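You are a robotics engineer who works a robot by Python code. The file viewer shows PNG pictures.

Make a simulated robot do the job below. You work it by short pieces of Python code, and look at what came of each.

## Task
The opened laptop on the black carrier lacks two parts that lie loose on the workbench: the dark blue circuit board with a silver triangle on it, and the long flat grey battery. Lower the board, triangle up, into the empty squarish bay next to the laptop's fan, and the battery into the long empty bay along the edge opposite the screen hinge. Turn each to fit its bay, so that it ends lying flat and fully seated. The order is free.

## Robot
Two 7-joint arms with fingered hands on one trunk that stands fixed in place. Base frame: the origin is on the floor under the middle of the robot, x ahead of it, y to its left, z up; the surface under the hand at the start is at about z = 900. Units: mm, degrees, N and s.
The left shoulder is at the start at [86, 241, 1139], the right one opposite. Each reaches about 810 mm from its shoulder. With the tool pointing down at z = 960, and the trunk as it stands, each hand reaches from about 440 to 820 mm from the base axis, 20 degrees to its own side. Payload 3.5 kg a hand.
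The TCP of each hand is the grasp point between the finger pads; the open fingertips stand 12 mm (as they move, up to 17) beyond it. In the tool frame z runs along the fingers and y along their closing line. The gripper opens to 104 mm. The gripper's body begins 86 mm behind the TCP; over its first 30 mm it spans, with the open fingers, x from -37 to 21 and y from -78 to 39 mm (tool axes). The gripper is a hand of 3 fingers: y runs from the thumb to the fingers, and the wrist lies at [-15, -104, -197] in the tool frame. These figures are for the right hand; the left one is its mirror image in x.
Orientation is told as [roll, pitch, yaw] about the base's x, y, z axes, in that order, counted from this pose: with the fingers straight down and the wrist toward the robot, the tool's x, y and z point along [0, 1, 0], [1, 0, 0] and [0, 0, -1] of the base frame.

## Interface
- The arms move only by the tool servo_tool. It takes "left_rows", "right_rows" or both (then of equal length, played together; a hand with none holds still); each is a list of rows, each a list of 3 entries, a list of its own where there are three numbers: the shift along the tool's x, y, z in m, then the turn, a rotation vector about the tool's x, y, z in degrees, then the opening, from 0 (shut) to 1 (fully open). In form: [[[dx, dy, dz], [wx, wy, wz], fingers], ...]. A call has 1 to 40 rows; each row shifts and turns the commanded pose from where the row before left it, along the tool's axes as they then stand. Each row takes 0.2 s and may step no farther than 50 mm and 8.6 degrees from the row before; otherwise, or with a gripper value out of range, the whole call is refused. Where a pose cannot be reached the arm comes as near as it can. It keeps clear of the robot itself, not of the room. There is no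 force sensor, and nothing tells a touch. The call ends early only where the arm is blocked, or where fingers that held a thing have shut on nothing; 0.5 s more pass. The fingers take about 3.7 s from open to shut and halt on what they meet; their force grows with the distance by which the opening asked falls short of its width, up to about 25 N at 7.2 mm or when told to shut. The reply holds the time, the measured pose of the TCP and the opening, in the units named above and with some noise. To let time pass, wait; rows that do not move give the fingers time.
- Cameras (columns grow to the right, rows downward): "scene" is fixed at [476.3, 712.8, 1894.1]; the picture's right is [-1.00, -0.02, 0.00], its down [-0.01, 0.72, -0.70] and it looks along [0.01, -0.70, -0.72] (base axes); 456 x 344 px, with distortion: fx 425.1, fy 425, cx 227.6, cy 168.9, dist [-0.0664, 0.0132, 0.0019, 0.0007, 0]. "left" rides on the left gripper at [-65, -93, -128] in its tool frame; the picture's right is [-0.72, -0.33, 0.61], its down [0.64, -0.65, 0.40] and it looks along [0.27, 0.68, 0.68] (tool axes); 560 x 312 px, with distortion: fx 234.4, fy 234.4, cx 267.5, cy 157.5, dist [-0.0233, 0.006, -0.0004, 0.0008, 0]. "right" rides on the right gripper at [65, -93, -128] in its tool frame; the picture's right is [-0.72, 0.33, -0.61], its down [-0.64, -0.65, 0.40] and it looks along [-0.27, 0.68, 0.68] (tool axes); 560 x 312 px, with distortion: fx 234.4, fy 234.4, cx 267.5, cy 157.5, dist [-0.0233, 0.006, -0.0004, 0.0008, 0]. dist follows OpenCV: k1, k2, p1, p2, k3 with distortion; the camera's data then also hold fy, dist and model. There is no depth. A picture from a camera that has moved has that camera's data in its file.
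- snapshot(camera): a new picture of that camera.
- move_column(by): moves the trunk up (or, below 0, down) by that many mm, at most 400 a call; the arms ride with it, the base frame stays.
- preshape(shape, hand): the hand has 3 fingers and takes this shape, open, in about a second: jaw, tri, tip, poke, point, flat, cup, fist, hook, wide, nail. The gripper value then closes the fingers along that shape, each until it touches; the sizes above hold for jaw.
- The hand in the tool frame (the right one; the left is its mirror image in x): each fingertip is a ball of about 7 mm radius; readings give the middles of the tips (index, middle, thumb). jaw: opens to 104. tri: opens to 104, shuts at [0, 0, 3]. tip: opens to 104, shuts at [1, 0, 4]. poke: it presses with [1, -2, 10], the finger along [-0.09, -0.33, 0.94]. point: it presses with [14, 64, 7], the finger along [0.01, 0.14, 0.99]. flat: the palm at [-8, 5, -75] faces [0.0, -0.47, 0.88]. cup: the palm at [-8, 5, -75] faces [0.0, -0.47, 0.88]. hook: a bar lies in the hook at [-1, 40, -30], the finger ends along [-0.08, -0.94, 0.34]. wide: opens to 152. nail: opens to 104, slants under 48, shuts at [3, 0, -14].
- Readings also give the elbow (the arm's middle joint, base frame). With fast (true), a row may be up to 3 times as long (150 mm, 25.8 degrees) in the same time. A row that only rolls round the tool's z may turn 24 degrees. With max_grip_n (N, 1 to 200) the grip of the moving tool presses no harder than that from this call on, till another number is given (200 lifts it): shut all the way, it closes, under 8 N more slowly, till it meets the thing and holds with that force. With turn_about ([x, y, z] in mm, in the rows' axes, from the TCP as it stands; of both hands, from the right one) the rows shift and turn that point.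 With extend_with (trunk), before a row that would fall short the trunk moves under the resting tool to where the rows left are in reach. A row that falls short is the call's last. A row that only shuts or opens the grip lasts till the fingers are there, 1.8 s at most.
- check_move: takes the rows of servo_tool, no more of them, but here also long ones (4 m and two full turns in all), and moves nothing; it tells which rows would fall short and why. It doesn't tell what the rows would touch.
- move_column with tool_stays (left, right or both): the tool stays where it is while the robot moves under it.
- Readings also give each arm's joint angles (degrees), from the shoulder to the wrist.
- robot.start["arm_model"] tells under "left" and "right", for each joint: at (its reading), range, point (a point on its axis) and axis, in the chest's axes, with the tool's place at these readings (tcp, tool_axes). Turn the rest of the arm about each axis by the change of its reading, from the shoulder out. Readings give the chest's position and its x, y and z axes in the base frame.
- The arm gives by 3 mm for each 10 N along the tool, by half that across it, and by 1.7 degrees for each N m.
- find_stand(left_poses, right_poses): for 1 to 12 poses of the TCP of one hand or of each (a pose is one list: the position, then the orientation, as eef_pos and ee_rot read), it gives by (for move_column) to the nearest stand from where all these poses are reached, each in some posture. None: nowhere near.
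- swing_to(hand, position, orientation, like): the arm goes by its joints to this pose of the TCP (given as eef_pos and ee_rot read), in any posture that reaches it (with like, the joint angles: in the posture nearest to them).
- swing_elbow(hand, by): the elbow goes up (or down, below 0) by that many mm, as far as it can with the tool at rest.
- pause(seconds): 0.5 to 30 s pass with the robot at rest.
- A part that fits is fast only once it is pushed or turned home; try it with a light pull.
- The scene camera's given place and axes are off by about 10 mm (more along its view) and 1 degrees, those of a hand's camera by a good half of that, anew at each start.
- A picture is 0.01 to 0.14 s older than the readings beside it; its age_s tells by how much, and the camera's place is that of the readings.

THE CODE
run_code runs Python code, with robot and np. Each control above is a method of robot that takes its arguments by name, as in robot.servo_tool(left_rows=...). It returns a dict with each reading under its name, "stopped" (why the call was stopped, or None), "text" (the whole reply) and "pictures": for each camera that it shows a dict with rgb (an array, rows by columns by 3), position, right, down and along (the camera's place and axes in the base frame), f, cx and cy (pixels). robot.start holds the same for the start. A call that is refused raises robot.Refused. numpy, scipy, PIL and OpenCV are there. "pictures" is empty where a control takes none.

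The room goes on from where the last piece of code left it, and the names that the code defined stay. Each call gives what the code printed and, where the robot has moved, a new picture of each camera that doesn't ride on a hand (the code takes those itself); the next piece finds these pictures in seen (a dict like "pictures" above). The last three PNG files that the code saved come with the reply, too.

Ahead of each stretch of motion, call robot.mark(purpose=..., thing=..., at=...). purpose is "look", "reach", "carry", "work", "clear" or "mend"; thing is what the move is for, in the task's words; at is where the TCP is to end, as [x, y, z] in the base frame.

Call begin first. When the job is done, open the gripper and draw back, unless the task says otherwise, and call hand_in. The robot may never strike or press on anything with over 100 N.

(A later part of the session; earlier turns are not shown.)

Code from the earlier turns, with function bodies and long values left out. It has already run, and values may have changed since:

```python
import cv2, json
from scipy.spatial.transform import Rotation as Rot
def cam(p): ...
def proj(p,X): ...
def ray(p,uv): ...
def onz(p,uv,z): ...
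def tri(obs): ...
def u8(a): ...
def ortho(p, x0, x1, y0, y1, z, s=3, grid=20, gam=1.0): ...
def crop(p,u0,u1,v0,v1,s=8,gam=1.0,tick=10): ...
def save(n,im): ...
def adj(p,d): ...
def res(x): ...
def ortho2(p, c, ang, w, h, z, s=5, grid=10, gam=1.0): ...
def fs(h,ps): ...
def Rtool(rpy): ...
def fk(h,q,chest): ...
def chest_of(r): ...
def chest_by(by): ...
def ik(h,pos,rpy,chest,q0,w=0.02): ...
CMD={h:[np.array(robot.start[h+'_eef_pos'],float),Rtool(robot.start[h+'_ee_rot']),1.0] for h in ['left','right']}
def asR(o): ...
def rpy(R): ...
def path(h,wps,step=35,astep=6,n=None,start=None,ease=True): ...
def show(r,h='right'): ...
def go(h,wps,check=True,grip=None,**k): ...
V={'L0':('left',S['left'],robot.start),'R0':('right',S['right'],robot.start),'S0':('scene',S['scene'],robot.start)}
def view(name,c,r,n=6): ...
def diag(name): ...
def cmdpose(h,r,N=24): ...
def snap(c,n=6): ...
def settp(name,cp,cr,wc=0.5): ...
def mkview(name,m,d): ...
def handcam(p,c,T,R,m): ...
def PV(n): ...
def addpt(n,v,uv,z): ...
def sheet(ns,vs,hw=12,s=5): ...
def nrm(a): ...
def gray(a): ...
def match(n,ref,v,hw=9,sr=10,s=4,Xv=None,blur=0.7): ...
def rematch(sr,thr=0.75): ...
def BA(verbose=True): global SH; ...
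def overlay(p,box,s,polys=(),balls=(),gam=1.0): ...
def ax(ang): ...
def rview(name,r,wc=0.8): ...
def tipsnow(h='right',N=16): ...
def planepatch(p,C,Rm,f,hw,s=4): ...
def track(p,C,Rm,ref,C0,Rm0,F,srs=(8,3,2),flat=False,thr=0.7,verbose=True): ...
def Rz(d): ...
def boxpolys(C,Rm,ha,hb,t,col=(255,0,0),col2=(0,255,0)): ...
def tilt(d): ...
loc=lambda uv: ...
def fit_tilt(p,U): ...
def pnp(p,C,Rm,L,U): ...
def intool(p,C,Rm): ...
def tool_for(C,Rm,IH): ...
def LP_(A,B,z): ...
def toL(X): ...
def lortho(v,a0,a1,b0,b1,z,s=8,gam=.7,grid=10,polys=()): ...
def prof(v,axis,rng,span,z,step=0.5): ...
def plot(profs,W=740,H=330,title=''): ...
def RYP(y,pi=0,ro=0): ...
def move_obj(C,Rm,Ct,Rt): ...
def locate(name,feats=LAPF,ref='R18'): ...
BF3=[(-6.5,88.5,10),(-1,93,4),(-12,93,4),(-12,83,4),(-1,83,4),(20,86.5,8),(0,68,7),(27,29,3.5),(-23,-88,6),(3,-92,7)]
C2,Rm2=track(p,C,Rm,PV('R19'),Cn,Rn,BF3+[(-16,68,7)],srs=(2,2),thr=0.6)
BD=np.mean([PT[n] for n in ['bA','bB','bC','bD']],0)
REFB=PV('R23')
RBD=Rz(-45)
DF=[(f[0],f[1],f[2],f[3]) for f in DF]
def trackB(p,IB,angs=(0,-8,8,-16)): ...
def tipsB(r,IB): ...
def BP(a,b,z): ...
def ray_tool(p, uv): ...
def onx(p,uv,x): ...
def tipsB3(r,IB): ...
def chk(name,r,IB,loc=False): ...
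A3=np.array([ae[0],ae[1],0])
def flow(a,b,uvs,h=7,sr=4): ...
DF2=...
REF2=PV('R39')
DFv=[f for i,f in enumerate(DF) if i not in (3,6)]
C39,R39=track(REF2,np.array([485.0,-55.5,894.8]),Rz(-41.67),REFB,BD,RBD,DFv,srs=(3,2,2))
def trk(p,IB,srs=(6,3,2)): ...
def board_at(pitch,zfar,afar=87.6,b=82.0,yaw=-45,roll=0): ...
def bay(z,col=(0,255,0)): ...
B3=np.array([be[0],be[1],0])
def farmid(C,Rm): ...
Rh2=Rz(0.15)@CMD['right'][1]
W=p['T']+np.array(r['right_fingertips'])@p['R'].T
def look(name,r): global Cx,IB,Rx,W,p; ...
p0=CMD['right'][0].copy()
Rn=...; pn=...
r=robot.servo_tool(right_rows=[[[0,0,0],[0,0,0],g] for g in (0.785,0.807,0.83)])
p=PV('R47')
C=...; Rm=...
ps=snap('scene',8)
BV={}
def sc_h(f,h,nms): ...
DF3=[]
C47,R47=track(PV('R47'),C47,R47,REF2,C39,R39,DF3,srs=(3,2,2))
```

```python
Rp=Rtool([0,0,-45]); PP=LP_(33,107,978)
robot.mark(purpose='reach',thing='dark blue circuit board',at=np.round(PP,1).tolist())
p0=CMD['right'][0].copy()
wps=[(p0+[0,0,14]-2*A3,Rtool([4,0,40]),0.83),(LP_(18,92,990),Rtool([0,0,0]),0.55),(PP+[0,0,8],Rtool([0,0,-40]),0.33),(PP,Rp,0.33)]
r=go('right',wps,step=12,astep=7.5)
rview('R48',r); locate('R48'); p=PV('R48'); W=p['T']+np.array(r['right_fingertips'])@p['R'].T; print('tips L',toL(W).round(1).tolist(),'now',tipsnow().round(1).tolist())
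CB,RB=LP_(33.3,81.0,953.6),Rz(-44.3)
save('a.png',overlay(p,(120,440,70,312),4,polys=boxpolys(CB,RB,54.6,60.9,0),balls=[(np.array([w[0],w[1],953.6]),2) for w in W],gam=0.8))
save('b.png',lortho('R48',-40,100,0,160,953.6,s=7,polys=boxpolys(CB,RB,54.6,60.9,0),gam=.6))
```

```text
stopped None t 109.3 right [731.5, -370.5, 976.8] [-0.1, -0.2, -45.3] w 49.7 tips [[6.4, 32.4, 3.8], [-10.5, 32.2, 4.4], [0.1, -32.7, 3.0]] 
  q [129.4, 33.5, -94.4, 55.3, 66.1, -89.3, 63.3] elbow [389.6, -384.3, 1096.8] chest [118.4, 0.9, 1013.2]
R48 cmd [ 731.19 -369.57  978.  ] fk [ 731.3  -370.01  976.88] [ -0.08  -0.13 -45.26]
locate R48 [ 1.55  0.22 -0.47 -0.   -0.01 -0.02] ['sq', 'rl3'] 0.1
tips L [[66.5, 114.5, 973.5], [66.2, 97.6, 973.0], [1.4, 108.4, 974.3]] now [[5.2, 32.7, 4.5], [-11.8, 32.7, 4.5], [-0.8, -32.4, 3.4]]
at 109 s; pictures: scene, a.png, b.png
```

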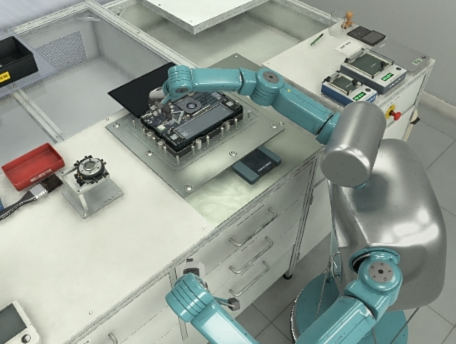

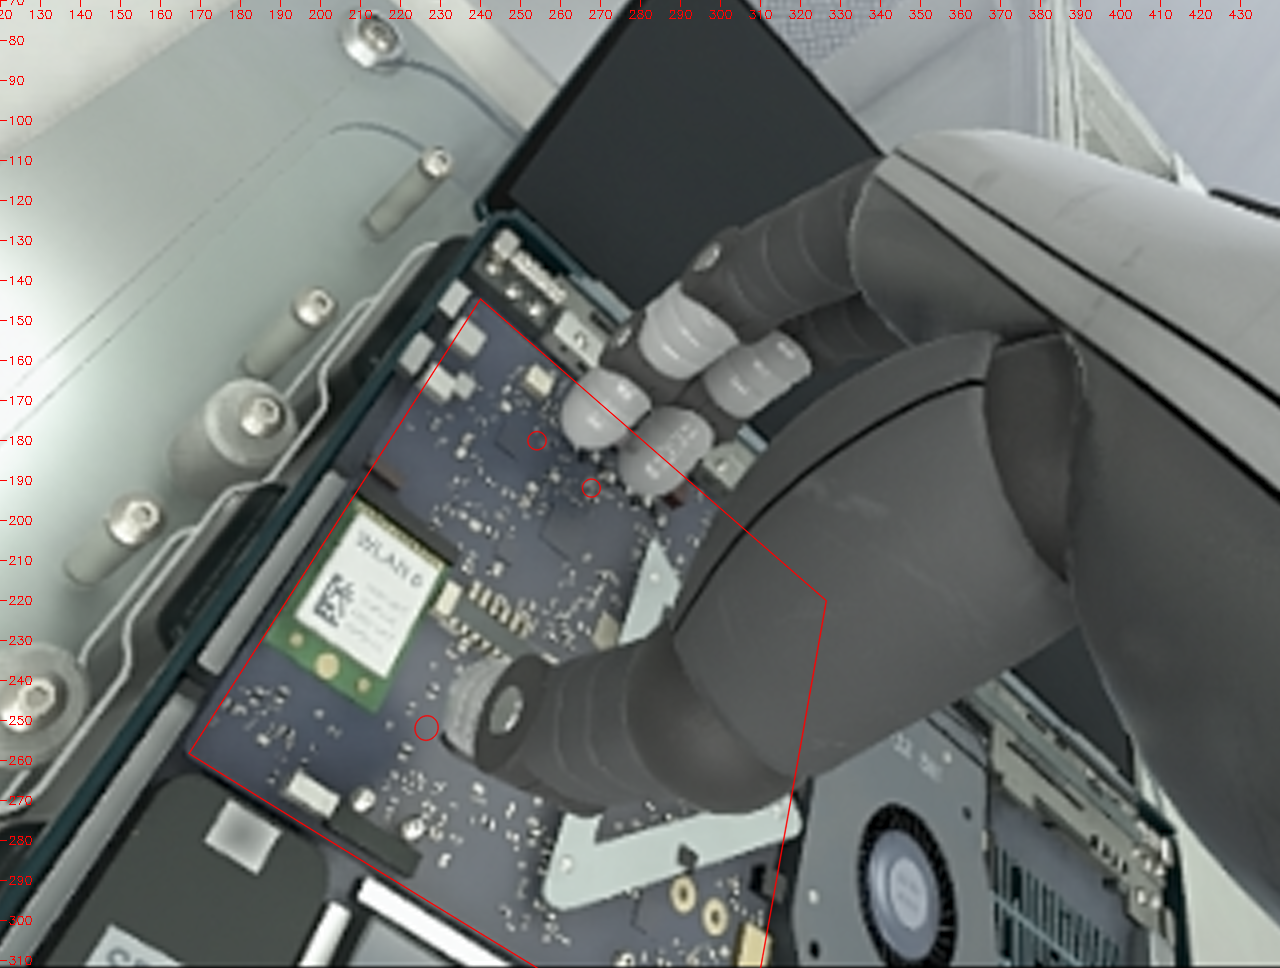

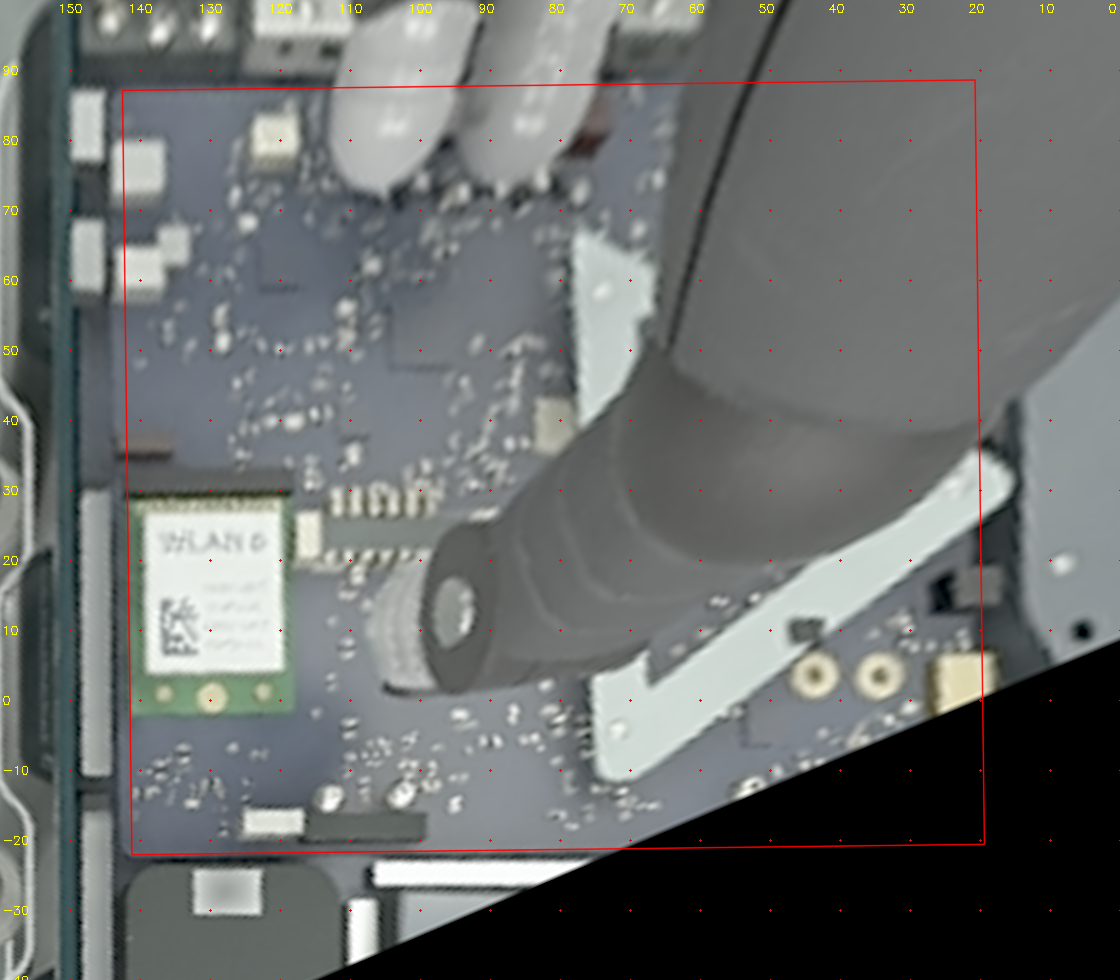

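```python
PZ=PP+[0,0,-18.0]
robot.mark(purpose='work',thing='dark blue circuit board',at=np.round(PZ,1).tolist())
r=go('right',[(PZ,Rp,0.33)],n=7,grip=200)
rview('R49',r,wc=0.0); p=PV('R49'); W=p['T']+np.array(r['right_fingertips'])@p['R'].T; print('T',p['T'],'tips L',toL(W).round(1).tolist())
# pose of this view from laptop patches of the last view, then the board's shift against them
LF=[(-27.5,128.5,5,3.8),(-13,146.5,4,4),(29,146.5,4,4),(63,147.5,5,4),(82,147.5,5,4),(96,137,7,2),(-27,108,4,2),(18,8,5,3.8),(30,-15,12,3.8)]
BF=[(16,130,10,2.6),(0,130,6,1.5),(-17,116,7,2),(62,137,6,2.5),(78,139,5,2.5),(-5,73,6,4.8),(3.5,39,7,1.5),(36,139,5,1)]
C0=LP_(0,0,953.6); RL=Rz(-45)
Cl,Rl=track(p,C0,RL,PV('R48'),C0,RL,LF,srs=(5,2,2)); Cb,Rb=track(p,Cl,Rl,PV('R48'),C0,RL,BF,srs=(3,2,2))
for q in ([33,81,0],[0,130,0],[70,135,0],[0,40,0]): print(q,'board shift',Rl.T@((Cb+Rb@q)-(Cl+Rl@q)))
save('a.png',overlay(p,(120,440,70,312),4,gam=0.8))
```

```text
stopped None t 110.8 right [731.9, -370.5, 964.4] [0.3, -0.1, -45.1] w 49.7 tips [[6.4, 32.4, 3.8], [-10.5, 32.2, 4.4], [0.1, -32.7, 3.0]] 
  q [129.3, 34.6, -96.7, 57.5, 67.4, -87.6, 65.3] elbow [386.9, -388.3, 1090.7] chest [118.1, 1.2, 1012.7]
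R49 cmd [ 731.19 -369.57  960.  ] fk [ 731.01 -369.38  964.02] [  0.25  -0.06 -45.21]
T [ 731.28 -369.72  964.13] tips L [[65.6, 113.3, 960.4], [65.3, 96.4, 959.7], [0.5, 107.2, 961.1]]
track [ 631.09 -422.29  952.54] yaw,pitch,roll [-45.08   0.21   0.17] rms 0.07 [0.98, 0.99, 0.96, 0.99, 0.99, 0.97, 0.99, 1.0, 0.99]
track [ 631.05 -422.36  952.28] yaw,pitch,roll [-45.1   -0.07   0.11] rms 0.06 [0.97, 0.99, 0.94, 0.99, 1.0, 0.98, 0.98, 0.99]
[33, 81, 0] board shift [ 0.04 -0.08 -0.17]
[0, 130, 0] board shift [ 0.05 -0.07 -0.38]
[70, 135, 0] board shift [ 0.05 -0.09 -0.05]
[0, 40, 0] board shift [ 0.03 -0.07 -0.29]
at 111 s; pictures: scene, a.png
```

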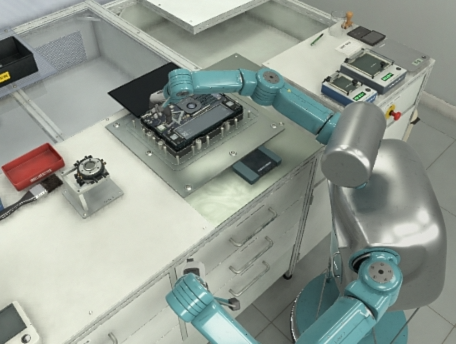

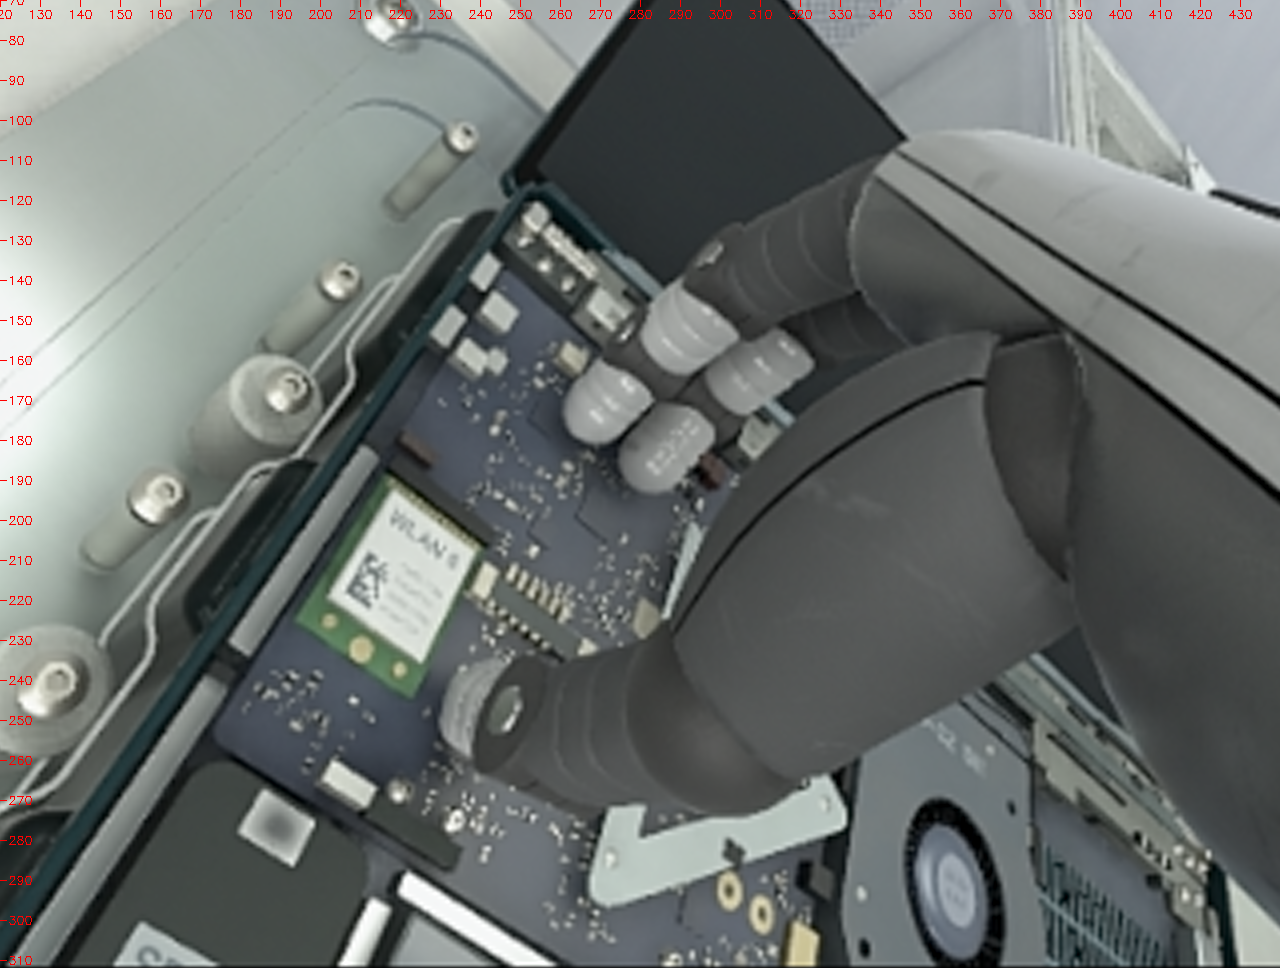

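```python
E=LP_(-140,-50,1070)
robot.mark(purpose='clear',thing='dark blue circuit board',at=np.round(E,1).tolist())
p0=CMD['right'][0].copy()
rows1,e1=path('right',[(p0+[0,0,24],Rp,0.33)],n=2,ease=False)
rows2,e2=path('right',[(LP_(10,88,1030),Rp,0.55),(E,Rp,1.0)],start=e1,step=32)
t=robot.check_move(right_rows=rows1+rows2)['text']; print(t)
if 'every row' in t:
    r=robot.servo_tool(right_rows=rows1+rows2); CMD['right']=e2; show(r)
    rview('R50',r); locate('R50'); p=PV('R50')
    save('a.png',lortho('R50',-115,115,-150,165,955,s=4.5,polys=boxpolys(CB+[0,0,1.4],RB,54.6,60.9,0)[:0],gam=.7,grid=20))
    Cq,Rq=track(p,C2,Rm2,PV('R20'),C2,Rm2,BF3) if False else (None,None)
    Cl,Rl=track(p,C0,RL,PV('R48'),C0,RL,LF,srs=(5,2,2)); Cb,Rb=track(p,Cl,Rl,PV('R48'),C0,RL,BF,srs=(3,2,2))
    ps=snap('scene',10); save('b.png',np.hstack([crop(V['S0'][1],0,330,20,300,s=2),crop(ps,0,330,20,300,s=2)])); save('c.png',crop(ps,120,260,60,180,s=8,gam=.8))
```

```text
every row is in reach
right fingertips at the last pose, as now bent (base frame): [[525.0, -378.0, 1066.0], [513.0, -390.0, 1066.0], [475.0, -336.0, 1067.0]]
stopped None t 113.9 right [500.3, -357.9, 1068.7] [0.1, -0.2, -45.2] w 143.5 tips [[6.2, 78.6, -11.2], [-11.2, 77.5, -9.2], [-0.6, -81.3, -11.8]] 
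  q [157.9, 59.8, -97.3, 109.3, 85.3, -115.2, 83.3] elbow [257.7, -489.5, 1137.6] chest [118.2, 0.9, 1013.7]
R50 cmd [ 497.85 -358.26 1070.  ] fk [ 499.74 -357.67 1068.3 ] [  0.05  -0.2  -45.13]
locate R50 [ 0.77 -0.43  0.04  0.01  0.01 -0.03] ['disc', 'bar', 'sq', 'rl1', 'rl2', 'rl3', 'q1', 'lc1', 'lc2'] 0.05
track [ 630.71 -421.18  954.07] yaw,pitch,roll [-45.3    0.91   0.06] rms 0.31 [0.85, 0.89, 0.87, 0.96, 0.97, 0.91, 0.67, 0.93, 0.86]
track [ 628.38 -420.7   955.12] yaw,pitch,roll [-45.24   1.21   0.45] rms 0.23 [0.88, 0.96, 0.83, 0.97, 0.97, 0.95, 0.79, 0.93]
at 114 s; pictures: scene, a.png, b.png, c.png
```

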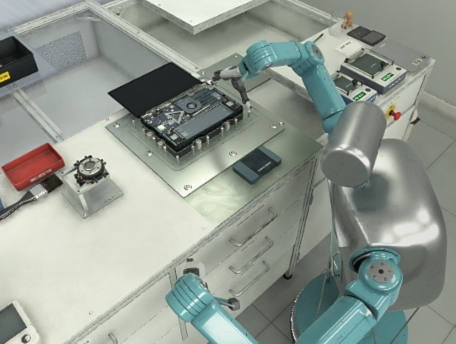

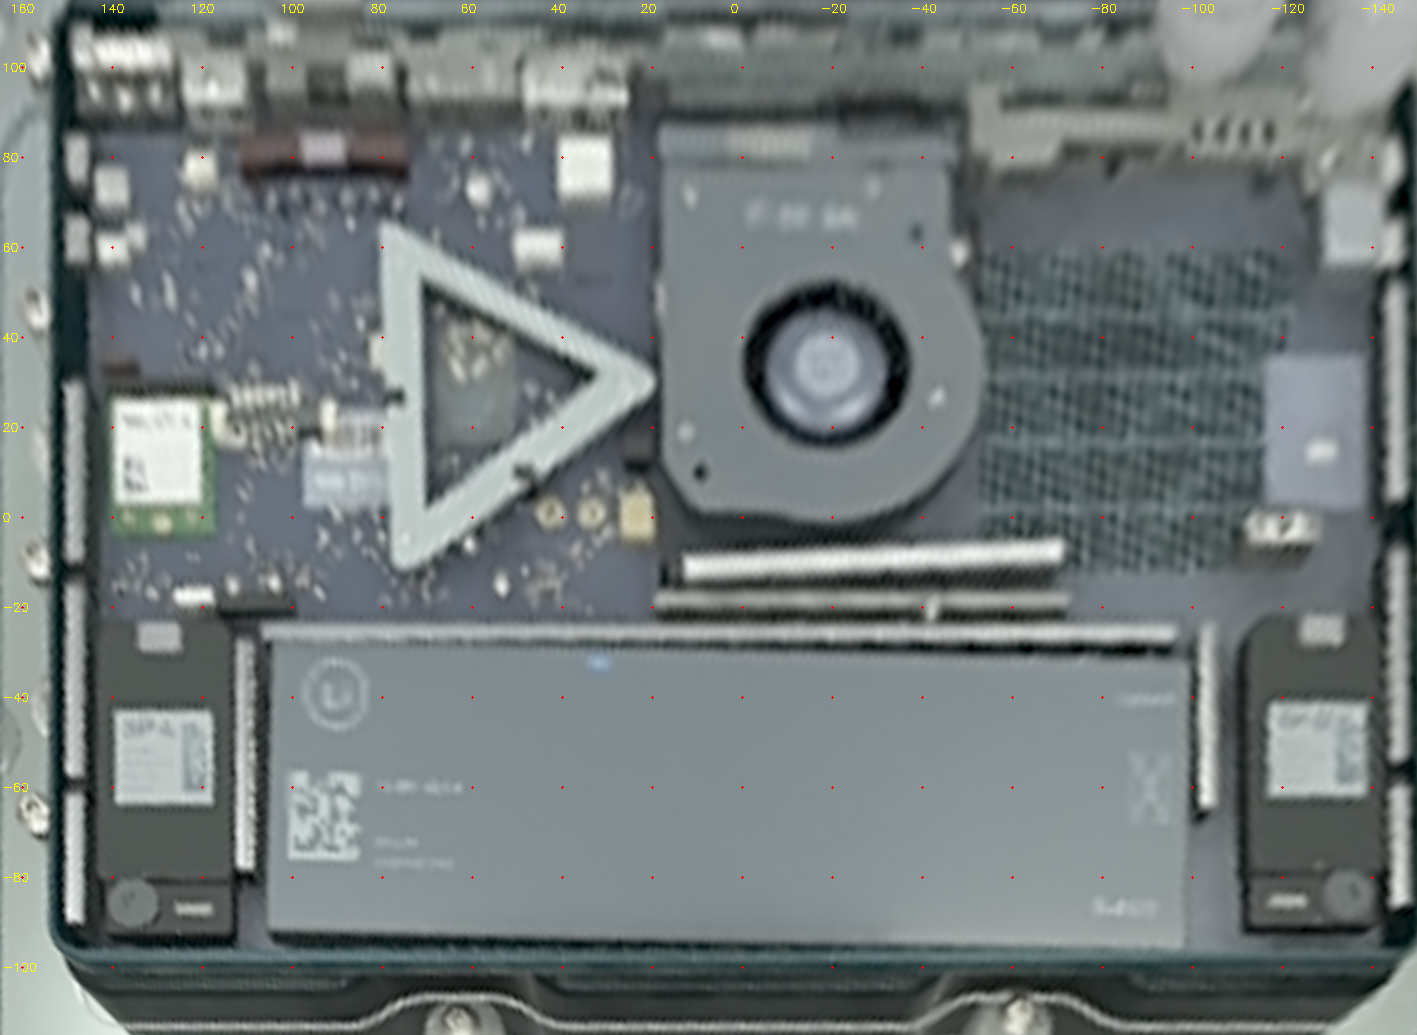

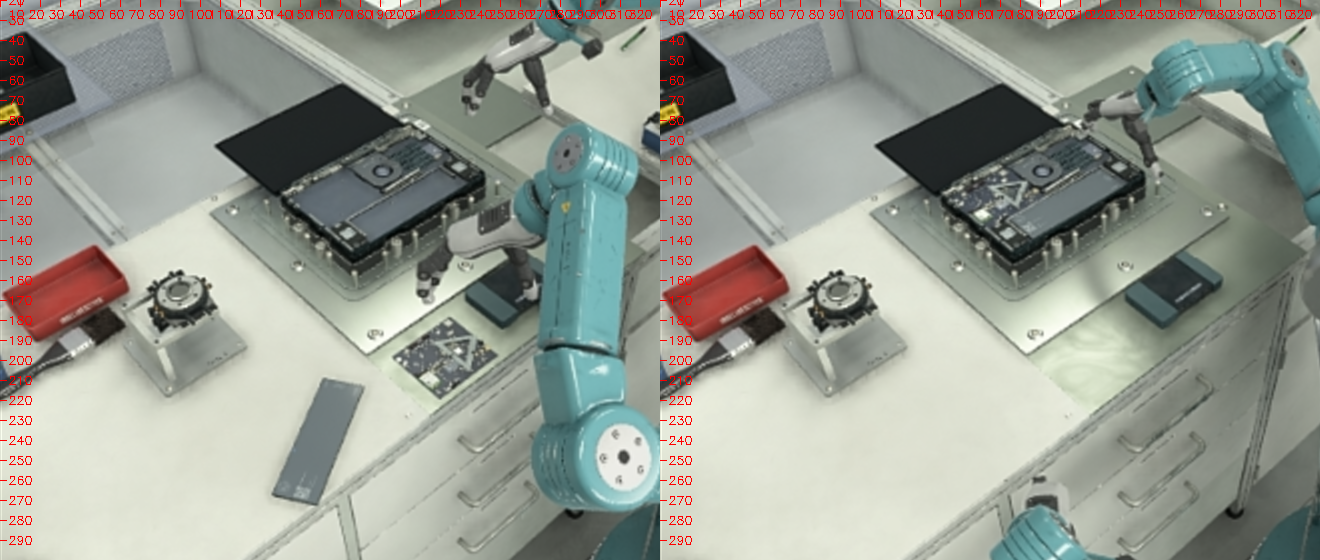

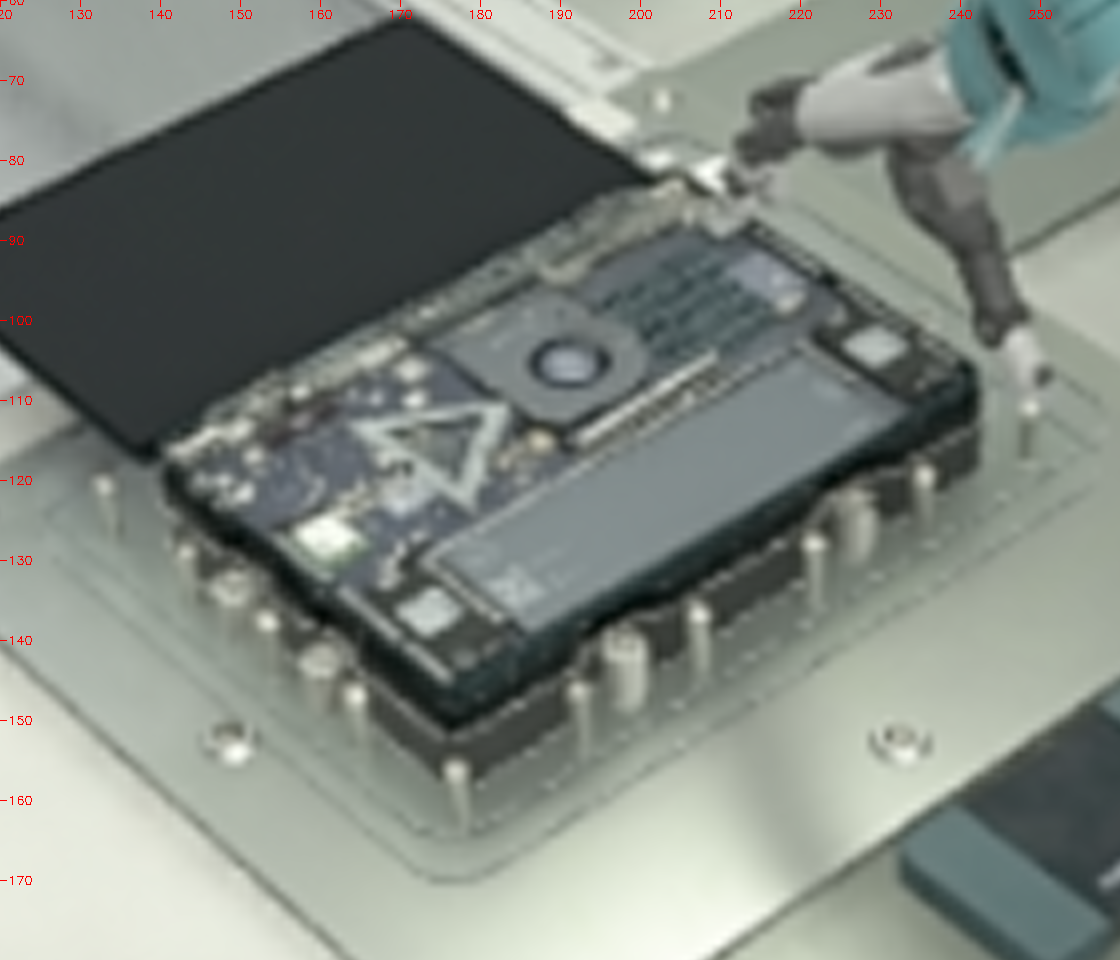

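```python
def height(a,b,hw,v1,v2,z0):
    p1,p2=PV(v1),PV(v2); X0=LP_(a,b,z0); d=X0-p1['position']; best=(-1,0)
    for z in np.arange(948,965,0.1):
        X=X0+d*(z-z0)/d[2]; t=[cv2.GaussianBlur(planepatch(q,X,RL,(0,0),hw),(0,0),2) for q in (p1,p2)]
        best=max(best,(float(cv2.matchTemplate(t[0],t[1],cv2.TM_CCOEFF_NORMED)[0,0]),z))
    return round(best[1],1),round(best[0],2)
for nm,a,b,hw,vs in (('bat Li',-39,90,9,('R47','R22')),('bat QR',-66,93,11,('R47','R22')),('bat dot',-33,31.5,4,('R47','R22')),('bat right near',-87,-85,8,('R22','R23','R21')),('bat right far',-40,-90,7,('R22','R23','R21')),
    ('speaker label',-53,128,11,('R47','R22')),('rib',-26,60,5,('R47',)),
    ('pcb near right',-13,45,6,('R47',)),('pcb near left',-12,134,6,('R47','R48')),('pcb label',8,89,7,('R47',)),('pcb near mid',-8,95,7,('R47','R48')),('pcb far left',52,122,8,('R48',)),('pcb far',80,58,7,('R47',))):
    print(nm,[(v,height(a,b,hw,'R50',v,955)) for v in vs])
try:
    Cq,Rq=track(PV('R50'),LP_(-62.5,3.8,956.5),Rz(-46.5)@Rz(45).T.T@Rz(-45).T@Rz(-45) if False else Rz(-1.5)@Rz(-45),PV('R20'),C2,Rm2,BF3); print(toL(Cq))
except Exception as e: print(e)
save('a.png',np.vstack([lortho('R50',-108,-15,-125,125,956.5,s=6,gam=.6,grid=20)]))
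```

```text
bat Li [('R47', (np.float64(956.7), 0.9)), ('R22', (np.float64(955.8), 0.91))]
bat QR [('R47', (np.float64(956.8), 0.97)), ('R22', (np.float64(956.2), 0.98))]
bat dot [('R47', (np.float64(956.1), 0.91)), ('R22', (np.float64(956.3), 0.94))]
bat right near [('R22', (np.float64(964.9), 1.0)), ('R23', (np.float64(964.9), 1.0)), ('R21', (np.float64(951.1), -0.07))]
bat right far [('R22', (np.float64(956.5), 0.97)), ('R23', (np.float64(964.9), 1.0)), ('R21', (np.float64(958.4), 0.5))]
speaker label [('R47', (np.float64(957.4), 0.98)), ('R22', (np.float64(957.2), 0.98))]
rib [('R47', (np.float64(954.8), 0.94))]
pcb near right [('R47', (np.float64(953.6), 0.81))]
pcb near left [('R47', (np.float64(953.0), 0.62)), ('R48', (np.float64(952.3), 0.75))]
pcb label [('R47', (np.float64(952.4), 0.94))]
pcb near mid [('R47', (np.float64(953.4), 0.73)), ('R48', (np.float64(952.4), 0.5))]
pcb far left [('R48', (np.float64(953.0), 0.69))]
pcb far [('R47', (np.float64(953.2), 0.87))]
track [ 590.69 -375.2   956.4 ] yaw,pitch,roll [-46.61  -0.75  -0.04] rms 0.03 [0.93, 0.9, 0.97, 0.98, 0.97, 0.88, 0.94, 0.92, 0.64, 0.73]
[-62.38   3.67 956.4 ]
at 114 s; pictures: a.png
```

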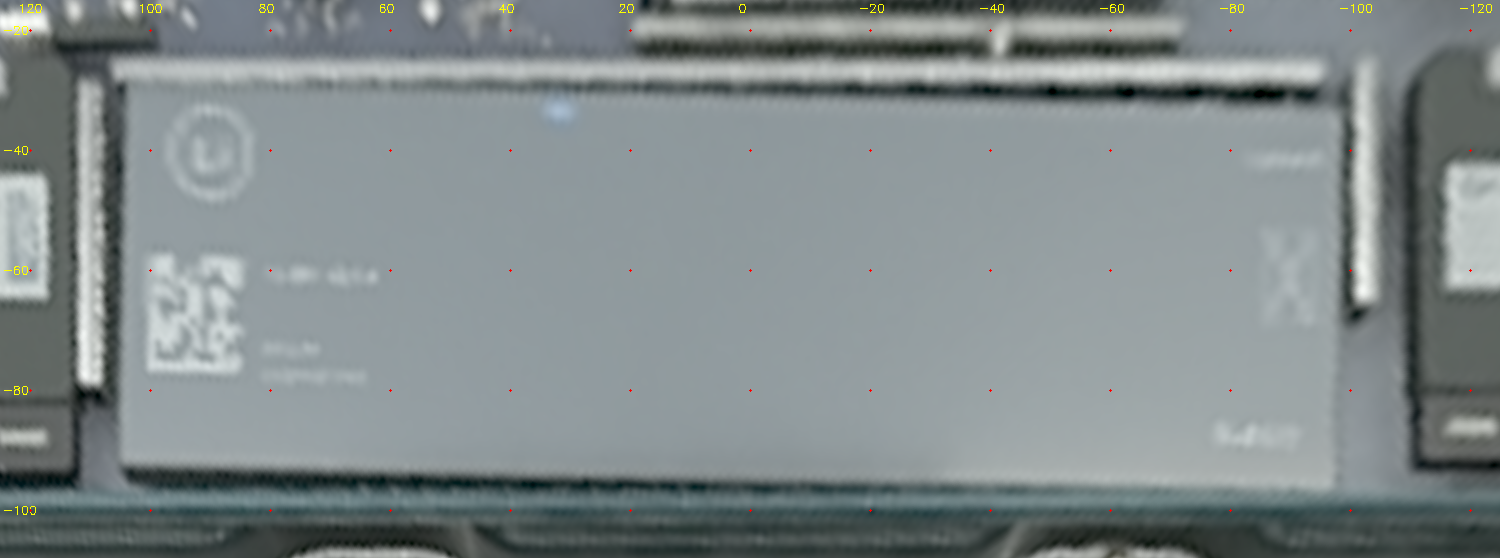

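Request:
hand_in()

```text
Handed in.
```

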